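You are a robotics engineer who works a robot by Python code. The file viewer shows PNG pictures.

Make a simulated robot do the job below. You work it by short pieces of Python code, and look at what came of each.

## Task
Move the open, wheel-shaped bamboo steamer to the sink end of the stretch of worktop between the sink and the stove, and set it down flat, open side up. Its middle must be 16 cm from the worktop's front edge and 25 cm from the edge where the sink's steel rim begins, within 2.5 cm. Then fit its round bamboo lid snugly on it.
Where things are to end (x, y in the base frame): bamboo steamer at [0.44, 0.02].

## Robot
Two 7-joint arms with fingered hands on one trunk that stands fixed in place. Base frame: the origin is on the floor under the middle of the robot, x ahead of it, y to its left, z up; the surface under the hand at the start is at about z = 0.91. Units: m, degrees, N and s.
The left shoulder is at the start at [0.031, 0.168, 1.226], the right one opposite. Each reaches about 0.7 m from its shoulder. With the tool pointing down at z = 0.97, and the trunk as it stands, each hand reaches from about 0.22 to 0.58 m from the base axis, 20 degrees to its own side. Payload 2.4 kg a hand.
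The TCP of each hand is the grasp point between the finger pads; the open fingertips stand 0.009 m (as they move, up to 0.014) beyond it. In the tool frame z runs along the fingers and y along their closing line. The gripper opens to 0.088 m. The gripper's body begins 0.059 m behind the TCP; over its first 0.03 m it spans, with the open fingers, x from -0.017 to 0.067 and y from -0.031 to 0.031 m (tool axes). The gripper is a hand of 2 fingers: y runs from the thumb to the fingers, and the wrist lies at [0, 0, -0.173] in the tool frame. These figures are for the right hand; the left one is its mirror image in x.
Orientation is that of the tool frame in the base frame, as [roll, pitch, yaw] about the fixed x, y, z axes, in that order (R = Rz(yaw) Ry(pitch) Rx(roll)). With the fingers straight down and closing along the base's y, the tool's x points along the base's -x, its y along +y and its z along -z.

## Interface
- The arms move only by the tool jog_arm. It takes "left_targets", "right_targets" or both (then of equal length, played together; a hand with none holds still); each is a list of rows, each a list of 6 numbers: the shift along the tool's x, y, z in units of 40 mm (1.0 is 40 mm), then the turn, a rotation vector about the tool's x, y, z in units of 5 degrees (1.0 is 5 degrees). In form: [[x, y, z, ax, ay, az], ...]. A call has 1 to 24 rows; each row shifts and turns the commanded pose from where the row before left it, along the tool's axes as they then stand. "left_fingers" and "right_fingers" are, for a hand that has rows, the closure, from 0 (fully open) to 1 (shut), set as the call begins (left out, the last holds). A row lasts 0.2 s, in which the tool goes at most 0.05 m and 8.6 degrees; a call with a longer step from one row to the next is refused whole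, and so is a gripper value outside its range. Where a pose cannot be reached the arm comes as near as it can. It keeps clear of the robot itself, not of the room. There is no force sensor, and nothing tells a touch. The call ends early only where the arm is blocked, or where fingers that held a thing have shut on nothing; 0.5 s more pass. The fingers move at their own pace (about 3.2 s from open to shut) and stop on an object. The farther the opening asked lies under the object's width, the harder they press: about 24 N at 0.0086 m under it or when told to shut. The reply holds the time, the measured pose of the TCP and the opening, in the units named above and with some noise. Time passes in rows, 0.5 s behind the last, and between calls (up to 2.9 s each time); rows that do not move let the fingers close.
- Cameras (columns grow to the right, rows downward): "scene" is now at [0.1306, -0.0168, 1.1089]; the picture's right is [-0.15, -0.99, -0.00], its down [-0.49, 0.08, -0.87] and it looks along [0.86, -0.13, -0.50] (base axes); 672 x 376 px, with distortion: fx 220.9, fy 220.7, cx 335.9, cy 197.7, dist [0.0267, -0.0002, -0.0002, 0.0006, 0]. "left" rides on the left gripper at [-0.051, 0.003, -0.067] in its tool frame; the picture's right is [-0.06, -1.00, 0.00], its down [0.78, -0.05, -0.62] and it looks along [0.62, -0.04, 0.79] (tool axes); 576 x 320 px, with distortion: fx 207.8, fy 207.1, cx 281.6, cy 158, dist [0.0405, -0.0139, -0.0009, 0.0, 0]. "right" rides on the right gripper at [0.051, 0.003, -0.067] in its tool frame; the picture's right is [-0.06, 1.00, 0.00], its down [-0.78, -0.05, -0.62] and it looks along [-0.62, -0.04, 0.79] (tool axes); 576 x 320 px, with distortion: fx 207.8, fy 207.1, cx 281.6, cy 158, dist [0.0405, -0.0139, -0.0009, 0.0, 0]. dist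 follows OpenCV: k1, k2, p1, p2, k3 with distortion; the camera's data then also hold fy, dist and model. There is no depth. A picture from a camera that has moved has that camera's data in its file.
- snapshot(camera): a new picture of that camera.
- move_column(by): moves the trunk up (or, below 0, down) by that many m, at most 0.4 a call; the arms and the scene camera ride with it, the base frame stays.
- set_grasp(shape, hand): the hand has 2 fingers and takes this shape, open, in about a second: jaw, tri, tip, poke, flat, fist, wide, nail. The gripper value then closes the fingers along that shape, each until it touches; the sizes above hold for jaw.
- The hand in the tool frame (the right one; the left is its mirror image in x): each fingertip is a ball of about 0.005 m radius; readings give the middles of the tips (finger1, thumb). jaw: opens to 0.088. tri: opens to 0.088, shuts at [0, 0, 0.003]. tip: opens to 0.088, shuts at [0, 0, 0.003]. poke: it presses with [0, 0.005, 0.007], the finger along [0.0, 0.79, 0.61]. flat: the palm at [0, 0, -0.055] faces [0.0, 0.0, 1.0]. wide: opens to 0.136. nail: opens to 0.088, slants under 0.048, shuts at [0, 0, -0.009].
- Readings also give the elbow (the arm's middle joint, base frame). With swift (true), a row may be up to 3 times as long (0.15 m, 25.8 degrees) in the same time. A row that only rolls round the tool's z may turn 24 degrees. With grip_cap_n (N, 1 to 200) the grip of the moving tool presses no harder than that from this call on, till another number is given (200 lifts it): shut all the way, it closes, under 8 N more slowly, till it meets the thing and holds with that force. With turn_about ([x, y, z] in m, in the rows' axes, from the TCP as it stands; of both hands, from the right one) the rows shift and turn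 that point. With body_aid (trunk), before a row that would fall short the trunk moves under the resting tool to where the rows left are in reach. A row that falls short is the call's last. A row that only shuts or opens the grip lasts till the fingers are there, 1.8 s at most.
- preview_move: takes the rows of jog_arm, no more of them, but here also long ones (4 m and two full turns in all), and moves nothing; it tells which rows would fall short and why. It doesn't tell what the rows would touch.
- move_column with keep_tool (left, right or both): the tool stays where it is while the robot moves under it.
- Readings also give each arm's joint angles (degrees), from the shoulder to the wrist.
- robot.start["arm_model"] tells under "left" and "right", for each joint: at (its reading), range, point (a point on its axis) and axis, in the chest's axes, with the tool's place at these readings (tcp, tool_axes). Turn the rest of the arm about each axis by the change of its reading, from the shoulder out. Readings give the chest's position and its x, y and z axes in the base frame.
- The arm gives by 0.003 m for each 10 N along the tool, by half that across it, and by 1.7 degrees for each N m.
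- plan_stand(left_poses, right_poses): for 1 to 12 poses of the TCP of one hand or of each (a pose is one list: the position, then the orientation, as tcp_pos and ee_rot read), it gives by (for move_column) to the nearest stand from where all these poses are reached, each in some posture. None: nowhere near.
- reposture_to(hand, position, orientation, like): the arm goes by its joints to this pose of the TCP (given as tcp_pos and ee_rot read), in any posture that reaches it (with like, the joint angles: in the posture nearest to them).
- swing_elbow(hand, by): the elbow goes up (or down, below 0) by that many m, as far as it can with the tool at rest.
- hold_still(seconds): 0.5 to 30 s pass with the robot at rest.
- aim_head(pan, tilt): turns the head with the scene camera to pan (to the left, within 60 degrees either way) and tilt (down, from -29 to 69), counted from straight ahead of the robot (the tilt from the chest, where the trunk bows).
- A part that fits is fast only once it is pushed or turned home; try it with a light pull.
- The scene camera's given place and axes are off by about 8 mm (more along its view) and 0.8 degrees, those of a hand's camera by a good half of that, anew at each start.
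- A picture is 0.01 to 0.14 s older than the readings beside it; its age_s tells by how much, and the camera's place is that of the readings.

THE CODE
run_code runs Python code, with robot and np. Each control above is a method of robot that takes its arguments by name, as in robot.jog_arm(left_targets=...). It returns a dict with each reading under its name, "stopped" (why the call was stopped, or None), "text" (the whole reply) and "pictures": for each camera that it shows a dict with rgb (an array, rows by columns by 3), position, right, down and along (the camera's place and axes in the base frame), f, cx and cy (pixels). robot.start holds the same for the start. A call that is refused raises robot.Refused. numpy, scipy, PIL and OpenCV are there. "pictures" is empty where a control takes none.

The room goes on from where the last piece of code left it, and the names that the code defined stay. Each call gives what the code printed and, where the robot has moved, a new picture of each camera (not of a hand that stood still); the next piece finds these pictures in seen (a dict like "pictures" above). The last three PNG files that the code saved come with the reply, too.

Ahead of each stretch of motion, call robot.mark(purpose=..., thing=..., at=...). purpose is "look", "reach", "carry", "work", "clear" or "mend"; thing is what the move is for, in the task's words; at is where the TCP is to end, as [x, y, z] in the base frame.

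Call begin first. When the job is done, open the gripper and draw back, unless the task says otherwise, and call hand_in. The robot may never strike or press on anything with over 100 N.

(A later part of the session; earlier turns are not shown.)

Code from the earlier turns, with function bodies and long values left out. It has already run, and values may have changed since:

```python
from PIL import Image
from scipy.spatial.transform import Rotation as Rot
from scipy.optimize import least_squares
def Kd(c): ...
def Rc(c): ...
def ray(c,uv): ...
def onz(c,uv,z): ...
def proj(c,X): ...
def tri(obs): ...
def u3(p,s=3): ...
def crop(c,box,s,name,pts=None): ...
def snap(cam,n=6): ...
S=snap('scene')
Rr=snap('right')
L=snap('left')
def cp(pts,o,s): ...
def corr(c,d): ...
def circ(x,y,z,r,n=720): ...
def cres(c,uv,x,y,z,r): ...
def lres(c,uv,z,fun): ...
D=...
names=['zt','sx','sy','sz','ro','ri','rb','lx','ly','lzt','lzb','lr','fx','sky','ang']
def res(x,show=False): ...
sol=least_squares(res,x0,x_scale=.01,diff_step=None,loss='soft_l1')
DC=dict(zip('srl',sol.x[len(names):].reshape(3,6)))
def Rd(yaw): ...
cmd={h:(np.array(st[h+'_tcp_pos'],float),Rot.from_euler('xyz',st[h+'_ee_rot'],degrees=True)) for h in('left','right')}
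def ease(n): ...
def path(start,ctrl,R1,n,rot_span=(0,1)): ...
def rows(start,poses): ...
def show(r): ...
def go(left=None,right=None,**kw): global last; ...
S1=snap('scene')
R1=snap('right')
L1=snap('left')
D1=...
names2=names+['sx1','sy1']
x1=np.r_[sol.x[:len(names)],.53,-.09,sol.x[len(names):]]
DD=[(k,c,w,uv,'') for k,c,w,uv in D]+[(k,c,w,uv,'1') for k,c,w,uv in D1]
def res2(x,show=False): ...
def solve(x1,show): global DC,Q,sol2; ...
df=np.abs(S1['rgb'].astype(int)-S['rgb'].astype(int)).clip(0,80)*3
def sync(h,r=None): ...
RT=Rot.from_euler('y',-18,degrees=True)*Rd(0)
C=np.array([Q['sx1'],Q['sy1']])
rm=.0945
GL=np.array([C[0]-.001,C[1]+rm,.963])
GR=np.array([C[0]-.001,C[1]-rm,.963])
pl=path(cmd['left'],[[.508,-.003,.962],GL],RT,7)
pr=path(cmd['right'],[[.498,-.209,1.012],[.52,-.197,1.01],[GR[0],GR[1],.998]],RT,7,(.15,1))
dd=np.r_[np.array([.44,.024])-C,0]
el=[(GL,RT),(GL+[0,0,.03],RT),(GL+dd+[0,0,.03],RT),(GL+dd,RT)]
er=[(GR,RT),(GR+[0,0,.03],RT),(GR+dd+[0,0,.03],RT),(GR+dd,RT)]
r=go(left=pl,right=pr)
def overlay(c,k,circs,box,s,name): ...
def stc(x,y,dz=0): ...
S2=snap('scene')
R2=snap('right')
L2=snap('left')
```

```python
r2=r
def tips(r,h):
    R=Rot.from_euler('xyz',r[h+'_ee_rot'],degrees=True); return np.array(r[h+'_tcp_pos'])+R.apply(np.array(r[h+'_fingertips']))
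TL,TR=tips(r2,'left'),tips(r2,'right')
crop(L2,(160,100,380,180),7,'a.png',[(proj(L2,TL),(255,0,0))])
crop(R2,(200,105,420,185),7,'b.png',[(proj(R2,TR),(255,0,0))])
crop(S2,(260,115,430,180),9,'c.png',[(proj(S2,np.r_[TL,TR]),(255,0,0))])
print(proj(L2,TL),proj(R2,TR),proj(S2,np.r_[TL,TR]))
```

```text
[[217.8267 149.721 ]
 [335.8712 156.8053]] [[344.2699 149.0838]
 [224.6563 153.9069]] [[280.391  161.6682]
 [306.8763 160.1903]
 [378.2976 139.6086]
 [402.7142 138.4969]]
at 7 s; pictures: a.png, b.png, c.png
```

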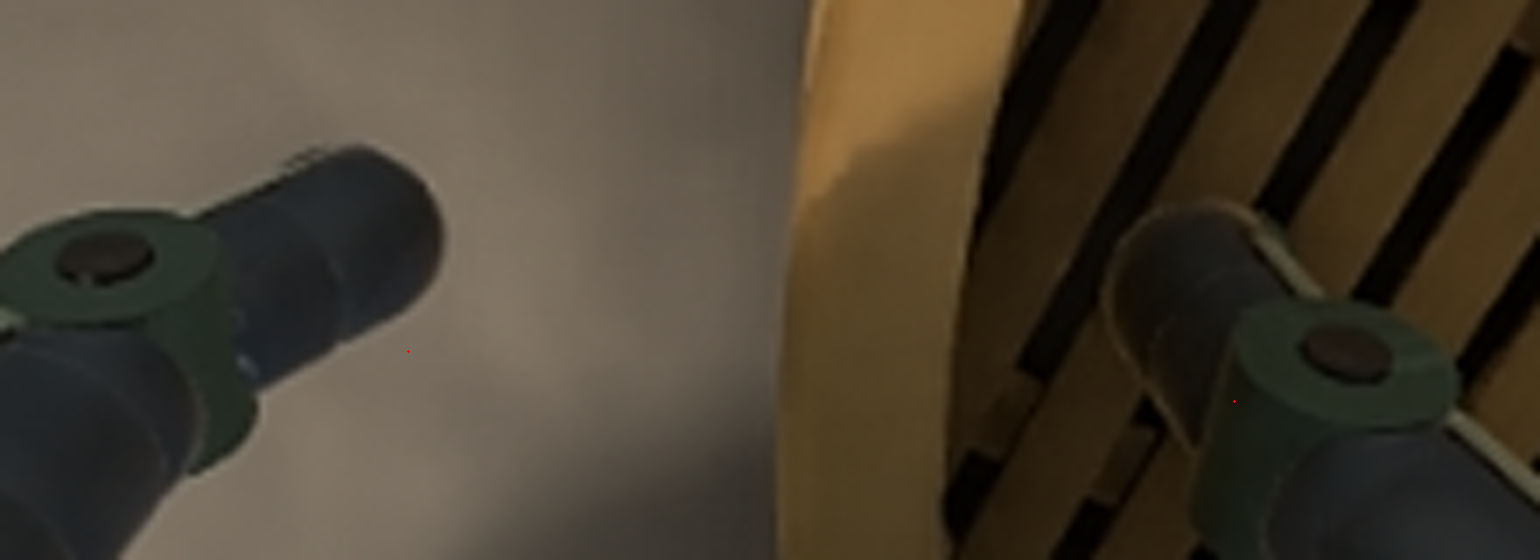

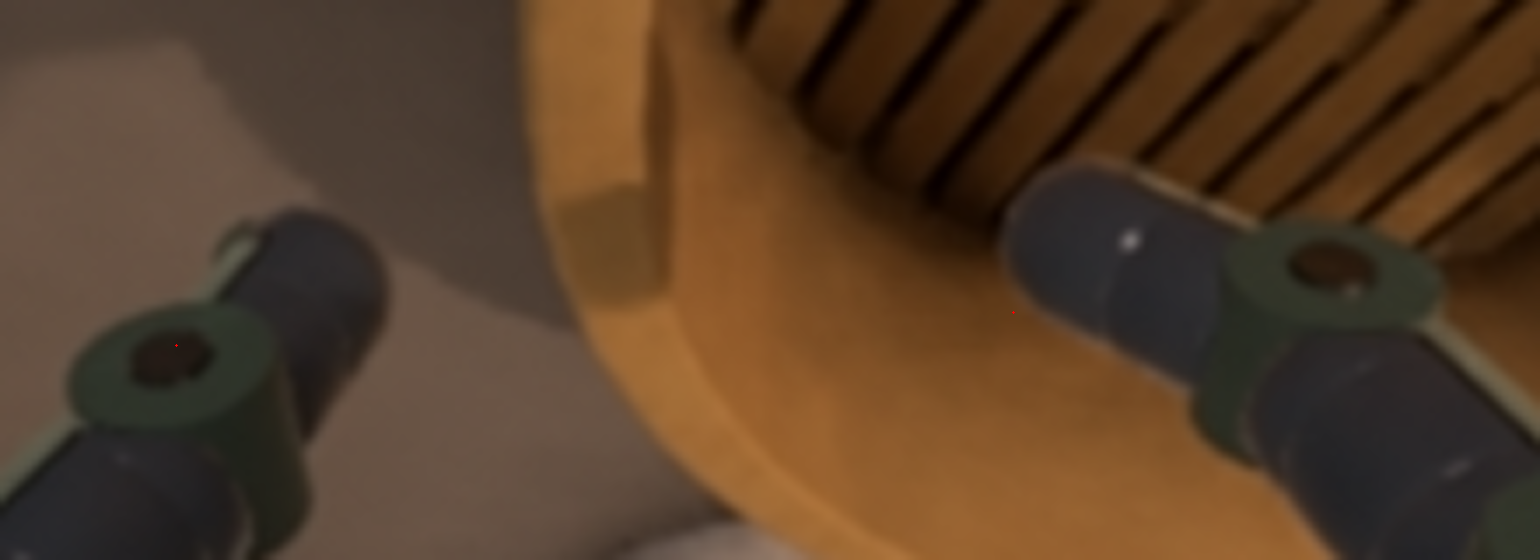

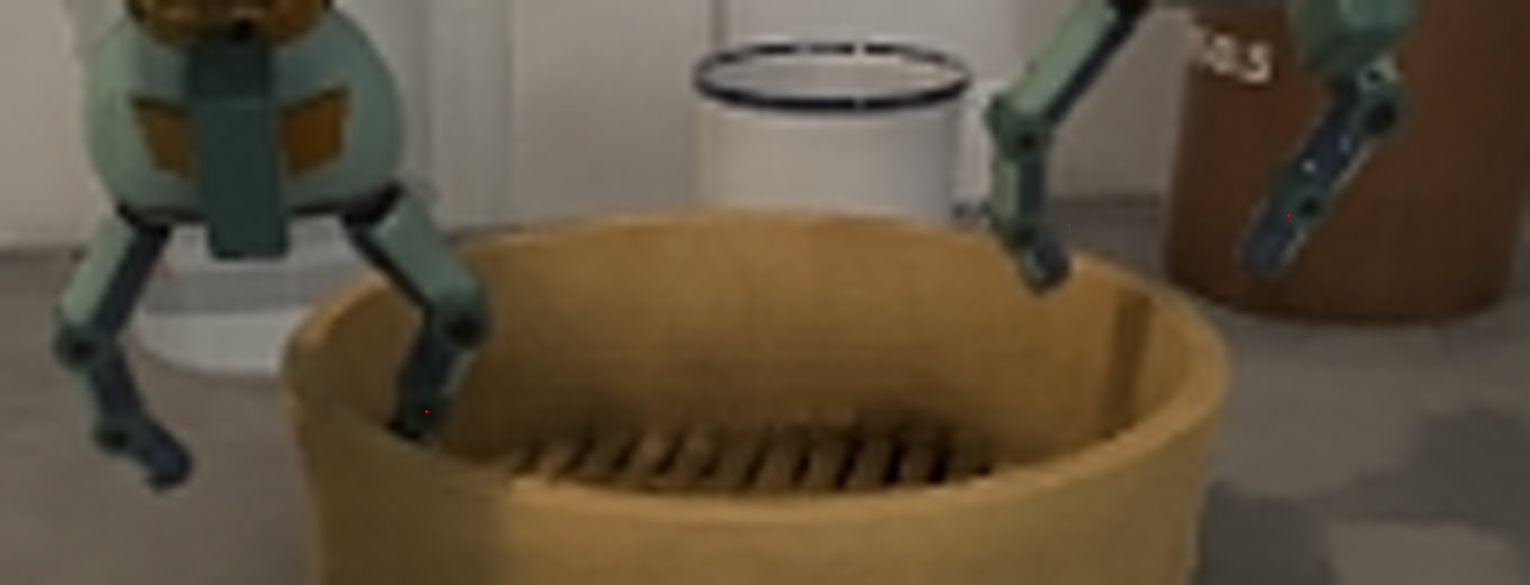

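```python
PT=[('l',L2,TL,cp([(358,232),(1190,290)],(160,100),7),1.5),('r',R2,TR,cp([(1090,245),(303,295)],(200,105),7),1.5),
    ('s',S2,np.r_[TL[:1],TR],cp([(165,463),(1045,268),(1265,255)],(260,115),9),.6)]
DD+=[('r',R2,'sto',u3([(551,210),(560,290),(590,340),(640,378),(720,399),(1000,370),(1140,332)],2),'1'),
('r',R2,'sti',u3([(668,3),(630,80),(597,170),(583,250),(590,300),(620,350)],2),'1'),
('l',L2,'sto',u3([(630,2),(590,85),(560,170),(545,270),(541,340),(550,430),(580,510),(630,575)],2),'1'),
('l',L2,'sti',u3([(706,3),(660,75),(625,160),(600,250),(588,340)],2),'1')]
res2_old=res2
def res2(x,show=False):
    n=len(names2); d={'s':x[n:n+6],'r':x[n+6:n+12],'l':x[n+12:n+18]}
    out=[res2_old(x,show)]
    for k,c,X,uv,s in PT:
        e=proj(corr(c,d[k]),X)-uv
        if show: print(k,'tips',e.round(1).ravel())
        out.append(e.ravel()/s)
    return np.concatenate(out)
solve(sol2.x,'1')
```

```text
s sto [ 0.4 -0.8  0.2 -0.5 -0.4 -1.2  0.5  0.8  0.  -0.3  0.9]
s sb [-0.4 -0.8 -0.7 -0.9  0.1]
r sto [ 0.9 -0.5 -0.7 -0.2  1.3  1.1 -0.7  1.1  0.5 -0.6 -0.4]
r sti [ 0.2  1.  -4.7 -1.4 -0.1 -0.6 -0.9]
r sb [ 1.1  0.8 -0.3  0.4]
l sto [-1.3 -0.6 -0.5 -0.1  0.2 -0.1 -0.3  0.5 -0.   0.6  1.4]
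l sti [-0.8  1.3  1.9  2.7  3.   0.6  0.3 -0.5]
l front [-0.5  0.2 -0.1  0.2  0.4  0.3]
r sto [-0.8 -0.9 -1.   0.2  0.  -2.2 -1.4]
r sti [ 3.4  0.9 -0.8 -0.2  0.4  1.8]
l sto [ 0.2  1.9  2.8  0.4  0.2  0.2 -1.6 -5.7]
l sti [-2.8  0.4 -0.1 -0.6 -0.4]
l tips [ 0.6  3.3 -1.2  3.6]
r tips [ 0.8 -0.  -1.  -0.3]
s tips [ 1.   1.4  0.1 -0.  -0.1 -0. ]
[('zt', 0.912, 0.0008), ('sx', 0.4951, 0.0009), ('sy', -0.1227, 0.0006), ('sz', 0.9828, 0.0006), ('ro', 0.0992, 0.0002), ('ri', 0.0917, 0.0002), ('rb', 0.0983, 0.0004), ('lx', 0.4016, 0.001), ('ly', -0.4713, 0.0011), ('lzt', 0.9436, 0.0009), ('lzb', 0.9213, 0.001), ('lr', 0.0982, 0.0004), ('fx', 0.2798, 0.0011), ('sky', 0.2753, 0.0021), ('ang', -0.0011, 0.0026), ('sx1', 0.5422, 0.0007), ('sy1', -0.0979, 0.0004)]
{'s': array([ 0.0027, -0.0112, -0.0035,  0.0049, -0.001 , -0.011 ]), 'r': array([-0.0065,  0.0034, -0.0044,  0.0032, -0.0002, -0.0174]), 'l': array([ 0.0031,  0.0052, -0.0008,  0.0033,  0.0003,  0.0109])}
at 7 s; pictures: none, as the robot has not moved
```

```python
sync('left');sync('right')
C=np.array([Q['sx1'],Q['sy1']])
GL=np.array([C[0]-.001,C[1]+rm,.964]); GR=np.array([C[0]-.001,C[1]-rm,.964])
robot.mark(purpose='reach',thing='bamboo steamer',at=GR.tolist())
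r=go(left=path(cmd['left'],[GL],RT,4),right=path(cmd['right'],[[GR[0],GR[1],.985],GR],RT,4),left_fingers=.72,right_fingers=.72)
if not r['stopped']:
    r=go(left=[cmd['left']]*2,right=[cmd['right']]*2,left_fingers=1,right_fingers=1,grip_cap_n=20)
S3=snap('scene'); overlay(S3,'s',stc(*C),(260,70,450,235),5,'a.png')
```

```text
stopped None clock 8.3
left [0.5426, -0.0045, 0.965] [-179.9, 18.1, 179.9] gap 0.0233 cmd [ 0.5412 -0.0034  0.964 ] 
   q [82.9, 4.0, -95.2, 50.9, -108.2, 67.5, -38.3] elbow [0.2976, 0.1605, 1.179] tips [[-0.0002, 0.0166, 0.0028], [-0.0005, -0.017, 0.0025]]
right [0.5411, -0.1931, 0.9623] [-179.8, 18.0, 179.8] gap 0.0241 cmd [ 0.5412 -0.1924  0.964 ] 
   q [73.1, 34.7, -76.2, 67.8, 64.2, -71.1, -56.1] elbow [0.2587, -0.3014, 1.1519] tips [[0.0004, 0.0167, 0.0022], [0.0003, -0.0173, 0.0027]]
chest [0.0157, -0.0008, 1.2276]
stopped None clock 9.8
left [0.5429, -0.0042, 0.9645] [-179.9, 18.1, 179.9] gap 0.0042 cmd [ 0.5412 -0.0034  0.964 ] 
   q [82.9, 4.1, -95.2, 50.9, -108.2, 67.5, -38.4] elbow [0.2939, 0.1637, 1.1753] tips [[-0.0004, 0.0082, 0.0039], [-0.0003, -0.0051, 0.0019]]
right [0.5413, -0.1933, 0.9623] [-179.8, 18.0, 179.8] gap 0.0051 cmd [ 0.5412 -0.1924  0.964 ] 
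   q [73.1, 34.7, -76.2, 67.9, 64.2, -71.1, -56.0] elbow [0.2587, -0.3014, 1.1519] tips [[0.0, 0.0075, 0.003], [0.0004, -0.0048, 0.0019]]
chest [0.0159, -0.0008, 1.2276]
at 10 s; pictures: scene, right, left, a.png
```

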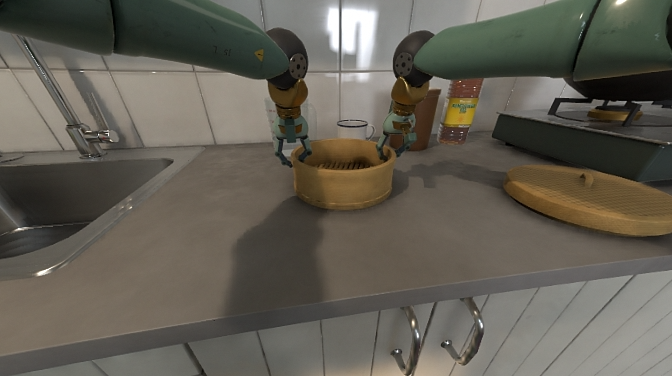

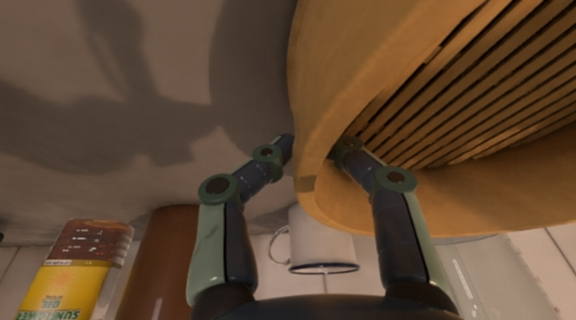

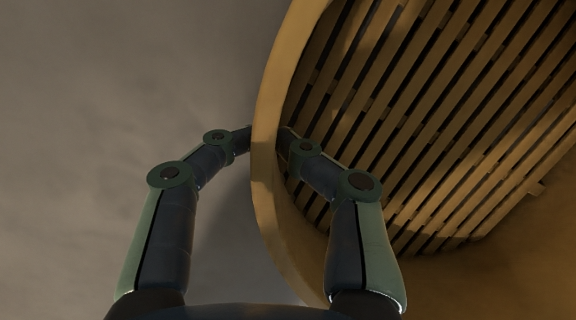

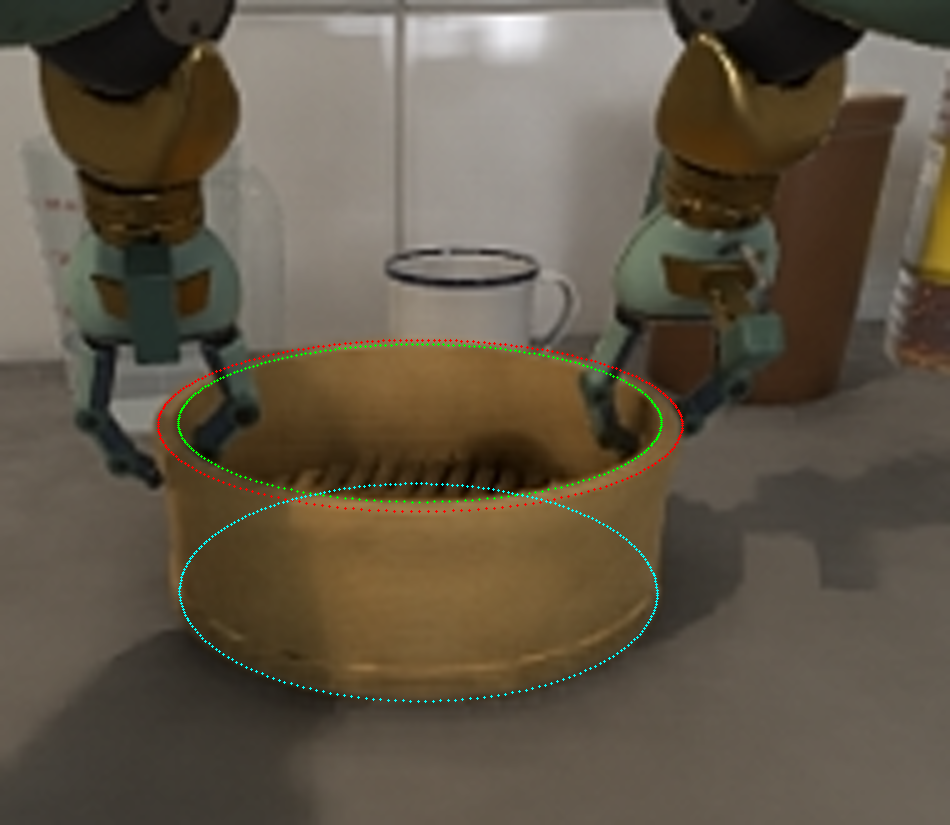

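```python
T=np.array([.44,.023]); dd=np.r_[T-C,0]; up=np.array([0,0,.05])
pl=path(cmd['left'],[GL+up,GL+dd+up,GL+dd],RT,13); pr=path(cmd['right'],[GR+up,GR+dd+up,GR+dd],RT,13)
robot.mark(purpose='carry',thing='bamboo steamer',at=(GR+dd).tolist())
r=go(left=pl,right=pr); r4=r
S4=snap('scene');R4=snap('right');L4=snap('left')
overlay(S4,'s',stc(*T),(170,90,390,280),5,'a.png');overlay(R4,'r',stc(*T),(0,0,576,320),2,'b.png');overlay(L4,'l',stc(*T),(0,0,576,320),2,'c.png')
```

```text
stopped None clock 12.7
left [0.4387, 0.1186, 0.9649] [-179.9, 18.1, 179.9] gap 0.0042 cmd [0.439  0.1175 0.964 ] 
   q [83.7, 41.0, -98.6, 103.2, -117.3, 70.2, -21.5] elbow [0.2494, 0.3252, 1.1892] tips [[-0.0004, 0.0082, 0.0039], [-0.0003, -0.0051, 0.0019]]
right [0.4395, -0.0713, 0.963] [-179.7, 18.0, 179.8] gap 0.0051 cmd [ 0.439  -0.0715  0.964 ] 
   q [70.2, 32.0, -81.2, 99.9, 54.1, -83.0, -22.3] elbow [0.2586, -0.2884, 1.1379] tips [[0.0, 0.0075, 0.003], [0.0004, -0.0048, 0.0019]]
chest [0.0158, -0.0009, 1.227]
at 13 s; pictures: scene, right, left, a.png, b.png, c.png
```

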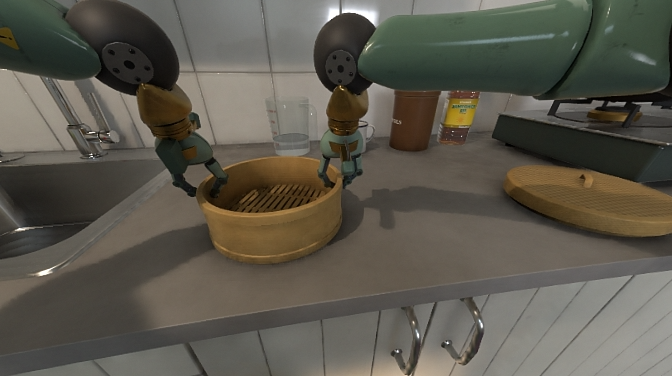

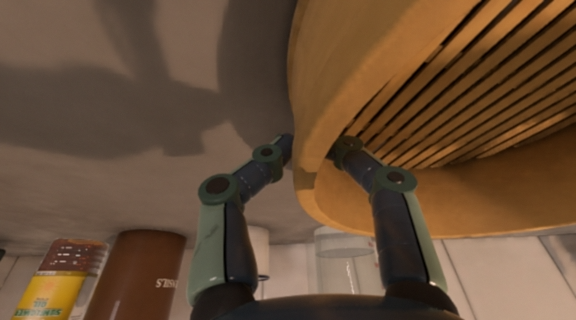

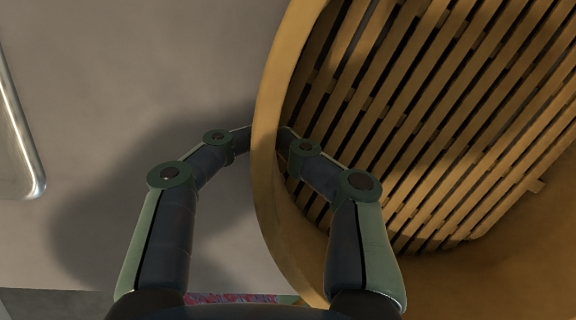

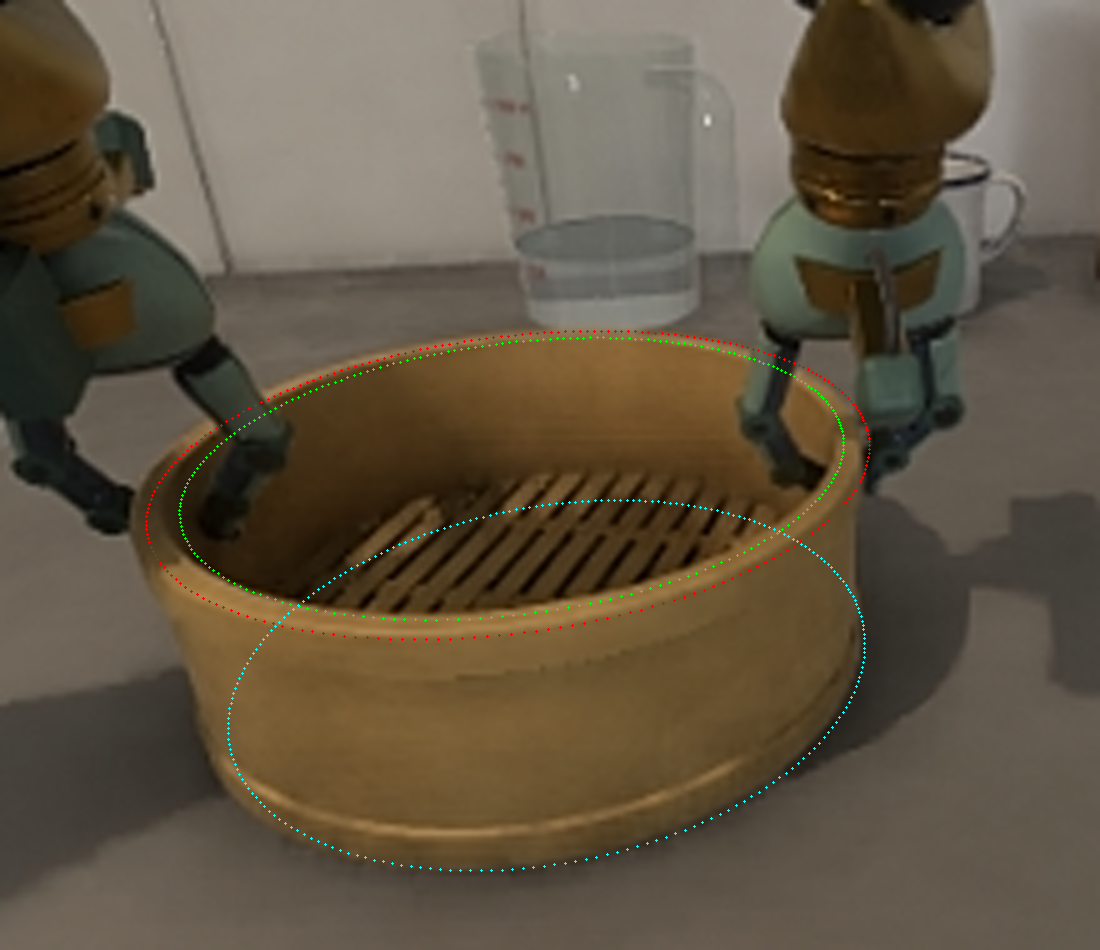

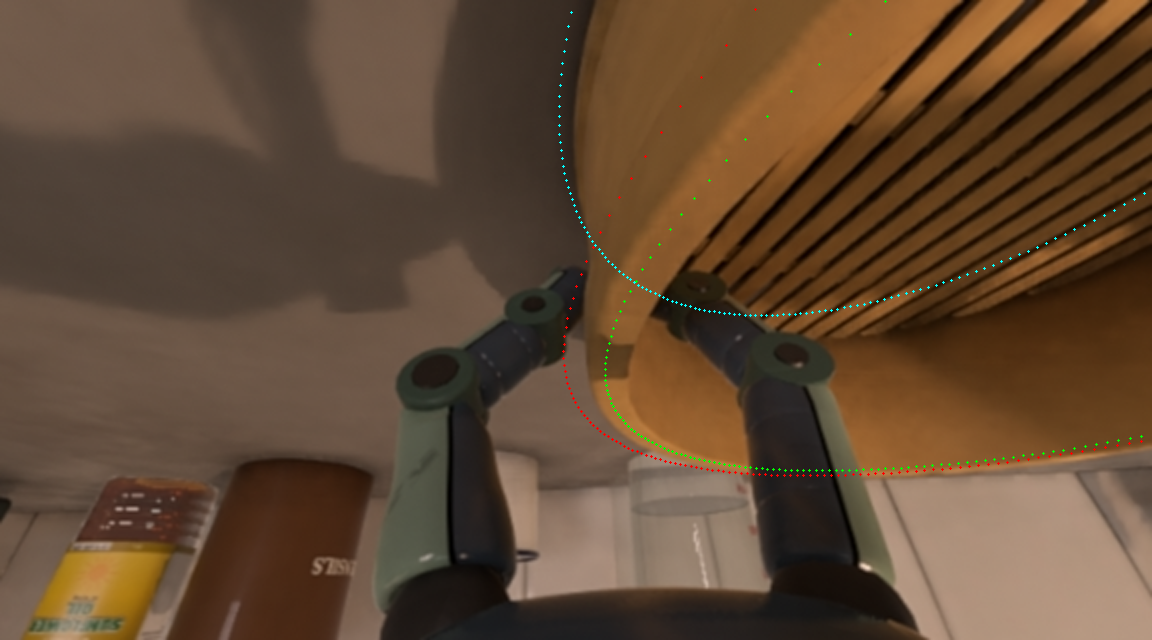

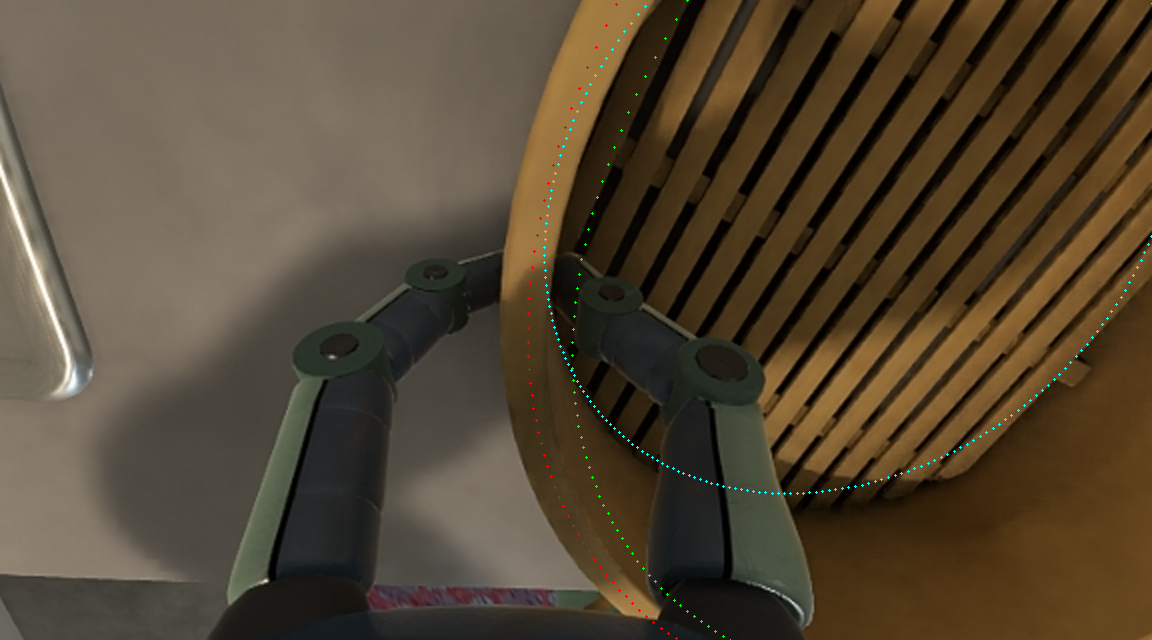

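```python
def vcam(c0,p,R,h):
    sx=-1 if h=='left' else 1
    c=dict(c0); c['position']=p+R.apply([.051*sx,.003,-.067])
    c['right']=R.apply([-.0618,.998*sx,0]);c['down']=R.apply([-.784*sx,-.0486,-.619]);c['along']=R.apply([-.617*sx,-.038,.786]); return c
ims=[]
cands=[([.44,.22,1.08],Rd(90)),([.40,.22,1.09],Rd(60)),([.44,.21,1.10],Rd(35))]
for p,R in cands:
    c=vcam(L,np.array(p),R,'left'); overlay(c,'l',stc(.44,.026),(0,0,576,320),1,'t.png'); ims.append(np.array(Image.open('t.png')))
Image.fromarray(np.vstack(ims)).save('t.png')
Sc,Rcx=corr(S,DC['s']),corr(Rr,DC['r'])
print('near foot',tri([(Sc,cp([860,338],(490,150),9)),(Rcx,cp([760,650],(105,50),9))]))
print('top',tri([(Sc,cp([868,212],(490,150),9)),(Rcx,cp([680,765],(105,50),9))]))
print('wok',onz(Rcx,[[107,300],[30,240],[85,255]],1.08),'stove',onz(Rcx,[[85,162]],.99))
```

```text
near foot (array([ 0.3868, -0.4574,  0.9505]), [array([-0.4229, -0.1894]), array([-0.229 , -0.3172])])
top (array([ 0.4013, -0.47  ,  0.9663]), [array([0.9166, 0.3758]), array([0.501, 0.594])])
wok [[ 0.7113 -0.6958  1.08  ]
 [ 0.4865 -0.6709  1.08  ]
 [ 0.5333 -0.6234  1.08  ]] stove [[ 0.4237 -0.6173  0.99  ]]
at 13 s; pictures: t.png
```

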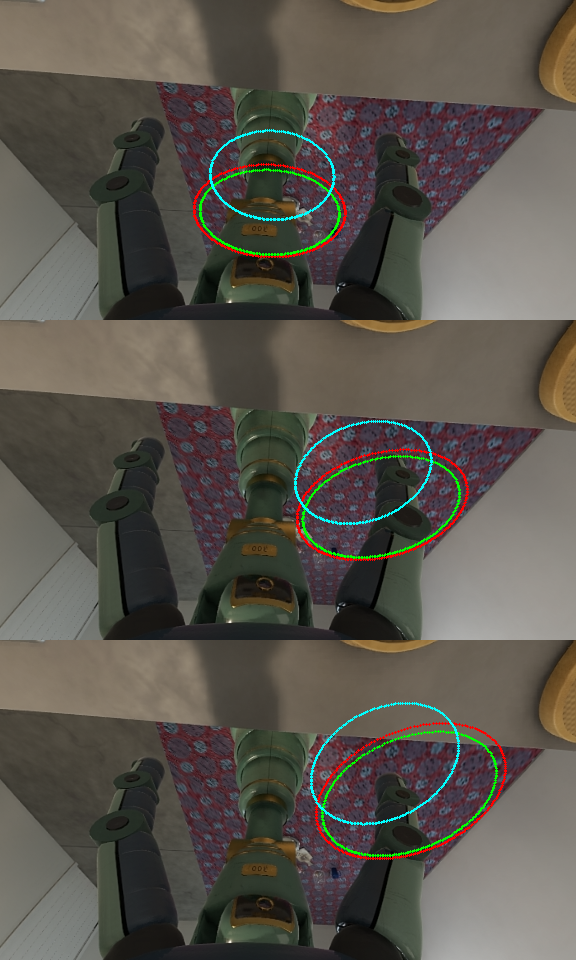

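```python
pL=cmd['left'][0]; pR=cmd['right'][0]
restL=np.array([.44,.23,1.075]); preR=np.array([.4016,-.471,1.005])
pl=path(cmd['left'],[pL+[0,0,.07],pL+[0,.01,.11],restL],Rd(90),15,(.18,1))
pr=path(cmd['right'],[pR+[0,0,.10],pR+[0,0,.13],[.41,-.40,1.06],preR+[0,0,.05],preR],Rd(-43),15,(.08,.95))
for h,p in(('left',pl),('right',pr)):
    a=np.array(rows(cmd[h],p)); print(np.linalg.norm(a[:,:3],axis=1).max()*.04,np.linalg.norm(a[:,3:],axis=1).max()*5)
print(np.array([np.r_[a[0],b[0]] for a,b in zip(pl,pr)]))
```

```text
0.0194880064570027 11.651388490369303
0.05085454325139364 5.580885933864427
[[ 0.439   0.1175  0.966   0.439  -0.0715  0.9693]
 [ 0.439   0.1176  0.9721  0.439  -0.0718  0.985 ]
 [ 0.439   0.1178  0.9819  0.4387 -0.0751  1.0102]
 [ 0.439   0.1186  0.995   0.4371 -0.0927  1.0386]
 [ 0.439   0.1206  1.0107  0.4338 -0.1294  1.0561]
 [ 0.439   0.1254  1.0279  0.4297 -0.175   1.0638]
 [ 0.4391  0.1347  1.0445  0.4252 -0.2245  1.066 ]
 [ 0.4392  0.149   1.0577  0.4205 -0.2751  1.0648]
 [ 0.4394  0.1662  1.0661  0.4159 -0.3245  1.0611]
 [ 0.4396  0.1834  1.0708  0.4116 -0.3705  1.0555]
 [ 0.4397  0.1991  1.0732  0.4077 -0.4107  1.048 ]
 [ 0.4398  0.2121  1.0744  0.4045 -0.443   1.038 ]
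 [ 0.4399  0.2219  1.0748  0.4023 -0.4641  1.0243]
 [ 0.44    0.228   1.075   0.4016 -0.4706  1.0103]
 [ 0.44    0.23    1.075   0.4016 -0.471   1.005 ]]
at 13 s; pictures: none, as the robot has not moved
```

```python
def ease(n,k=3.):
    t=np.arange(n)+.5; v=np.minimum(1,np.minimum(t,n-t)/k); return np.cumsum(v)/v.sum()
pl=path(cmd['left'],[pL+[0,0,.07],pL+[0,.01,.11],restL],Rd(90),16,(.15,1))
pr=path(cmd['right'],[pR+[0,0,.10],pR+[0,0,.11],[.41,-.40,1.05],preR+[0,0,.04],preR],Rd(-43),16,(.08,.95))
for h,p in(('left',pl),('right',pr)):
    a=np.array(rows(cmd[h],p)); m=(np.linalg.norm(a[:,:3],axis=1).max()*.04,np.linalg.norm(a[:,3:],axis=1).max()*5); print(m); assert m[0]<.05 and m[1]<8.6
pv=robot.preview_move(left_targets=rows(cmd['left'],pl),right_targets=rows(cmd['right'],pr))['text']; print(pv)
assert 'every row is in reach' in pv
robot.mark(purpose='clear',thing='bamboo steamer',at=restL.tolist())
r=go(left=[cmd['left']],right=[cmd['right']],left_fingers=.68,right_fingers=.68)
assert r['left_finger_gap']>.018 and r['right_finger_gap']>.018
robot.mark(purpose='reach',thing='bamboo lid',at=[.4016,-.471,.962])
r=go(left=pl,right=pr,left_fingers=0,right_fingers=.65); r5=r
S5=snap('scene');R5=snap('right');L5=snap('left')
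def lidc(x,y,dz=0): return [((x,y,Q['lzt']+dz,Q['lr']),(255,0,255)),((x,y,Q['lzb']+dz,Q['lr']),(0,0,255))]
overlay(S5,'s',stc(.44,.026)+lidc(Q['lx'],Q['ly']),(170,90,672,280),3,'a.png');overlay(R5,'r',lidc(Q['lx'],Q['ly']),(0,0,576,320),3,'b.png');overlay(L5,'l',stc(.44,.026),(160,110,380,290),6,'c.png')
```

```text
(np.float64(0.0144043789468463), np.float64(8.271698417284252))
(np.float64(0.03653480416182313), np.float64(4.10700496849665))
every row is in reach
left fingertips at the last pose, as now bent (base frame): [[0.433, 0.229, 1.073], [0.446, 0.229, 1.074]]
right fingertips at the last pose, as now bent (base frame): [[0.405, -0.465, 1.002], [0.396, -0.475, 1.003]]
stopped None clock 14.6
left [0.4403, 0.1166, 0.9649] [-179.8, 18.1, 179.9] gap 0.0289 cmd [0.439  0.1175 0.964 ] 
   q [83.7, 40.6, -98.5, 102.8, -117.1, 70.3, -21.5] elbow [0.2513, 0.3245, 1.1897] tips [[-0.0003, 0.0192, 0.0033], [0.0, -0.0193, 0.0025]]
right [0.4393, -0.0713, 0.9631] [-179.7, 18.0, 179.8] gap 0.0286 cmd [ 0.439  -0.0715  0.964 ] 
   q [70.2, 32.2, -81.2, 99.9, 54.1, -82.9, -22.5] elbow [0.2555, -0.2909, 1.1398] tips [[0.0002, 0.0187, 0.0029], [-0.0002, -0.0198, 0.0033]]
chest [0.0157, -0.001, 1.227]
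stopped None clock 18.9
left [0.4412, 0.229, 1.0767] [180.0, 0.1, -90.1] gap 0.0877 cmd [0.44  0.23  1.075] 
   q [93.0, 50.7, -85.9, 88.3, -90.0, 94.5, 37.5] elbow [0.2232, 0.3614, 1.2304] tips [[-0.0004, 0.0488, 0.0037], [-0.0002, -0.0496, 0.0029]]
right [0.4007, -0.4715, 1.0044] [179.8, 0.4, 137.0] gap 0.031 cmd [ 0.4016 -0.471   1.005 ] 
   q [69.8, 67.5, -65.7, 61.0, 81.0, -88.1, -55.1] elbow [0.1503, -0.4116, 1.188] tips [[0.0001, 0.0196, 0.0027], [-0.0013, -0.0211, 0.0028]]
chest [0.015, -0.002, 1.2286]
at 19 s; pictures: scene, right, left, a.png, b.png, c.png
```

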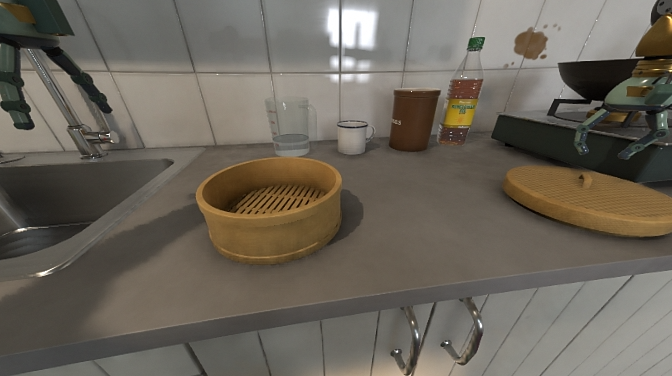

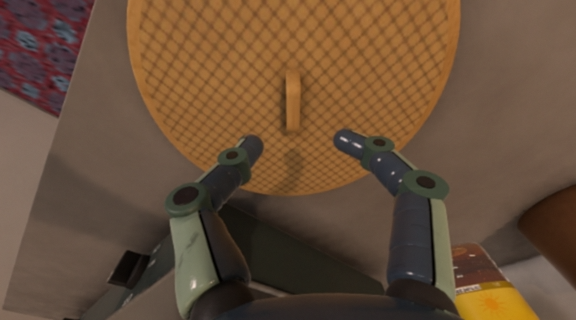

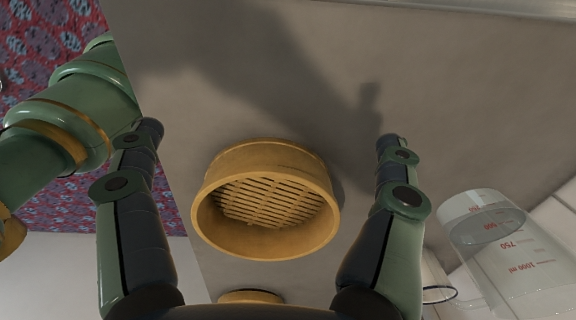

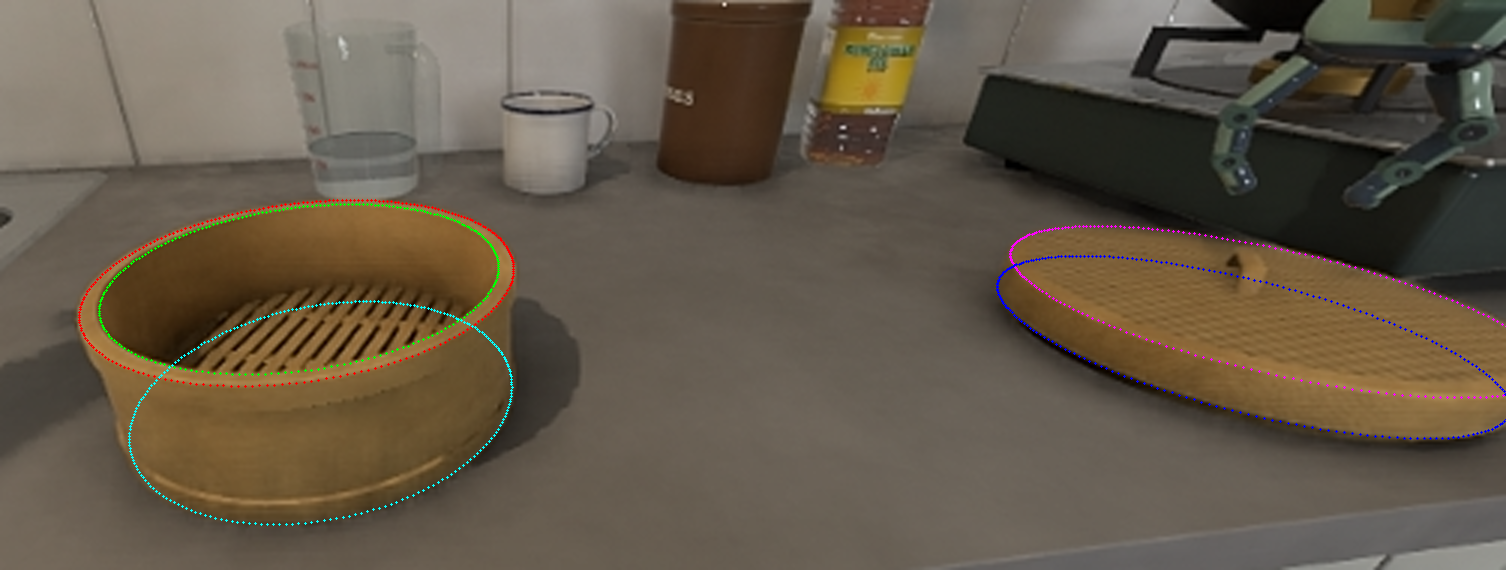

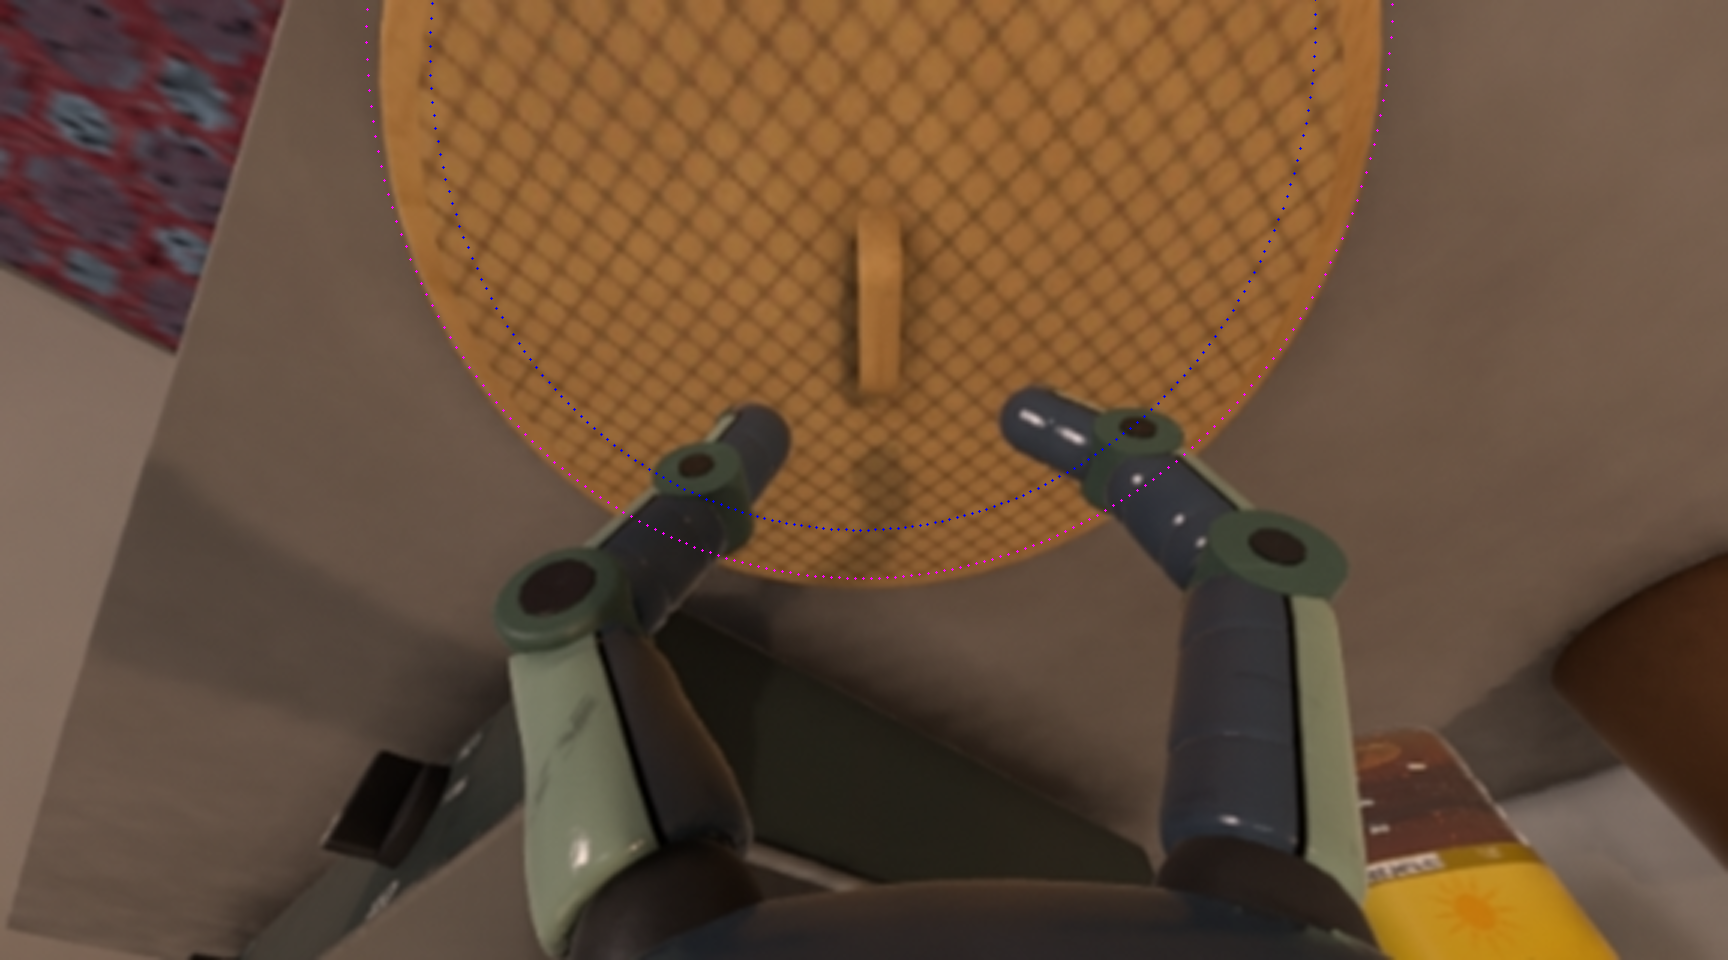

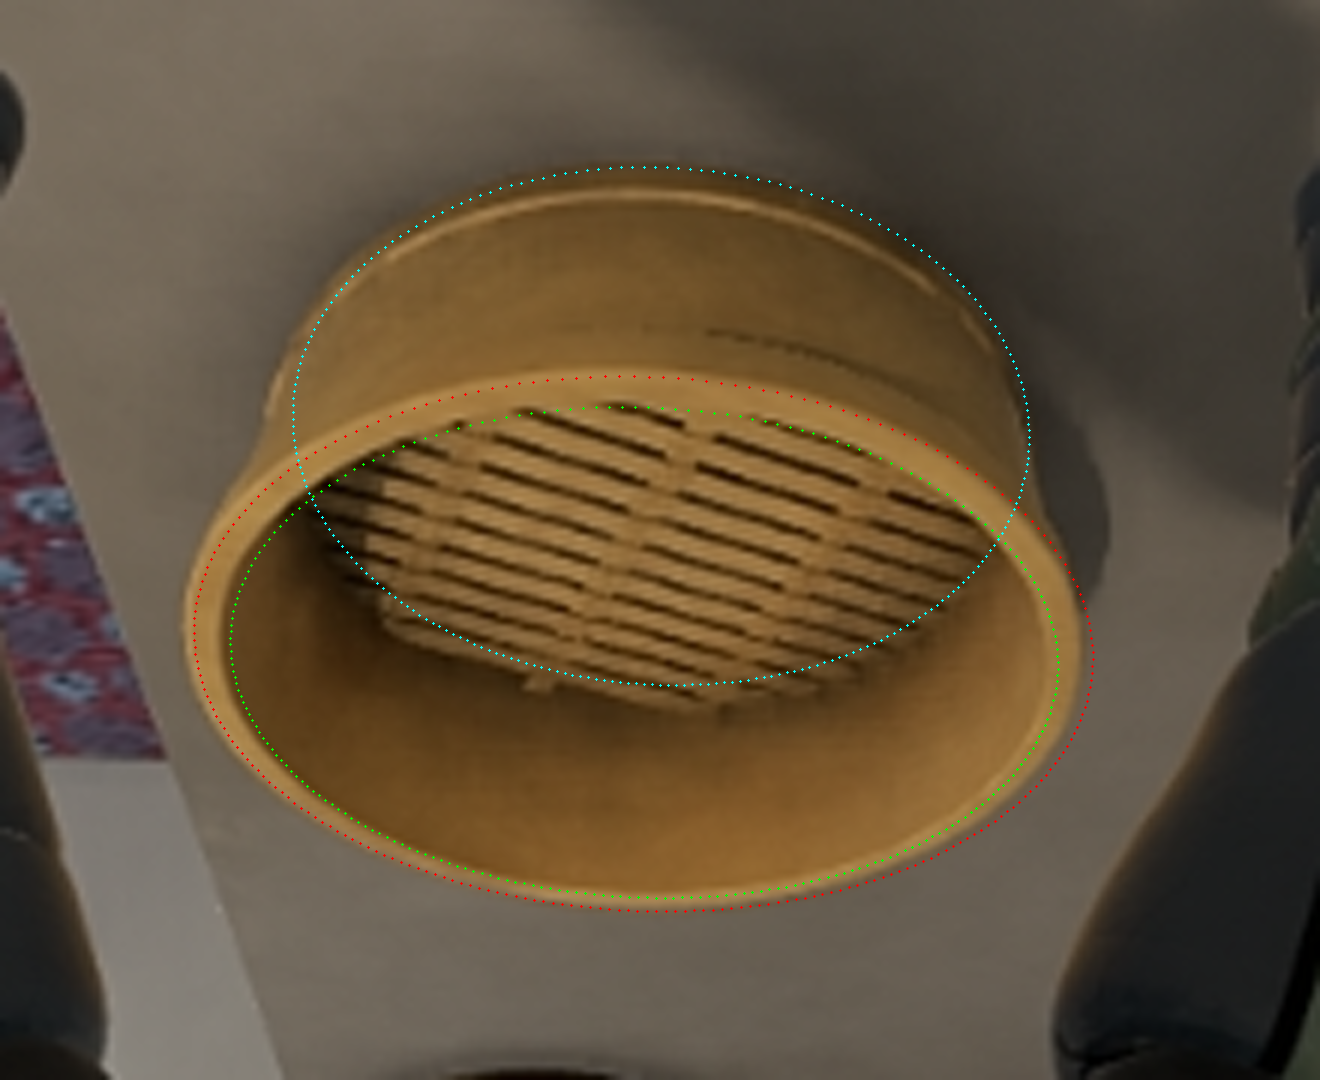

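```python
e=np.array([np.cos(np.radians(-43)),np.sin(np.radians(-43)),0]); w=np.array([-e[1],e[0],0])
def arch(c,a,h,wd):
    t=np.linspace(0,np.pi,25); X=np.array(c)+np.outer(a*np.cos(t),e)+np.outer(h*np.sin(t),[0,0,1]); return np.r_[X+w*wd/2,X-w*wd/2]
A=arch([Q['lx'],Q['ly'],.9505],.02,.0158,.008)
crop(R5,(268,55,318,145),12,'a.png',[(proj(corr(R5,DC['r']),A),(255,0,0))])
crop(S,(570,165,602,195),30,'b.png',[(proj(corr(S,DC['s']),A),(255,0,0))])
crop(S5,(570,165,602,195),30,'c.png')
uv=u3([(381,30),(388,160),(420,275),(475,375),(560,470),(630,522),(780,580),(870,588),(980,572),(1080,530),(1230,415),(1310,300),(1362,170),(1382,40)])
cc=corr(R5,DC['r'])
for r_ in (.0972,.0982,.0992):
    s=least_squares(lambda x:cres(cc,uv,*x,r_),[.4,-.47,.943],x_scale=.01); print(r_,s.x,s.fun.round(1))
print('near foot',tri([(Sc,cp([860,338],(490,150),9)),(Rcx,cp([760,650],(105,50),9)),(cc,u3([879,207]))]))
```

```text
0.0972 [ 0.4041 -0.4736  0.9446] [ 0.1  0.   0.1 -0.4 -0.5 -0.1  0.6  0.8  0.6 -0.5 -0.3 -0.6 -0.2  0.5]
0.0982 [ 0.4045 -0.474   0.9433] [ 0.1  0.   0.1 -0.4 -0.5 -0.1  0.6  0.8  0.6 -0.5 -0.3 -0.6 -0.2  0.5]
0.0992 [ 0.405  -0.4744  0.9419] [ 0.1  0.   0.1 -0.4 -0.5 -0.1  0.6  0.8  0.6 -0.5 -0.3 -0.6 -0.2  0.5]
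near foot (array([ 0.3891, -0.4595,  0.949 ]), [array([-1.4177, -0.0691]), array([-0.7256,  0.5692]), array([-1.8058, -2.6011])])
at 19 s; pictures: a.png, b.png, c.png
```

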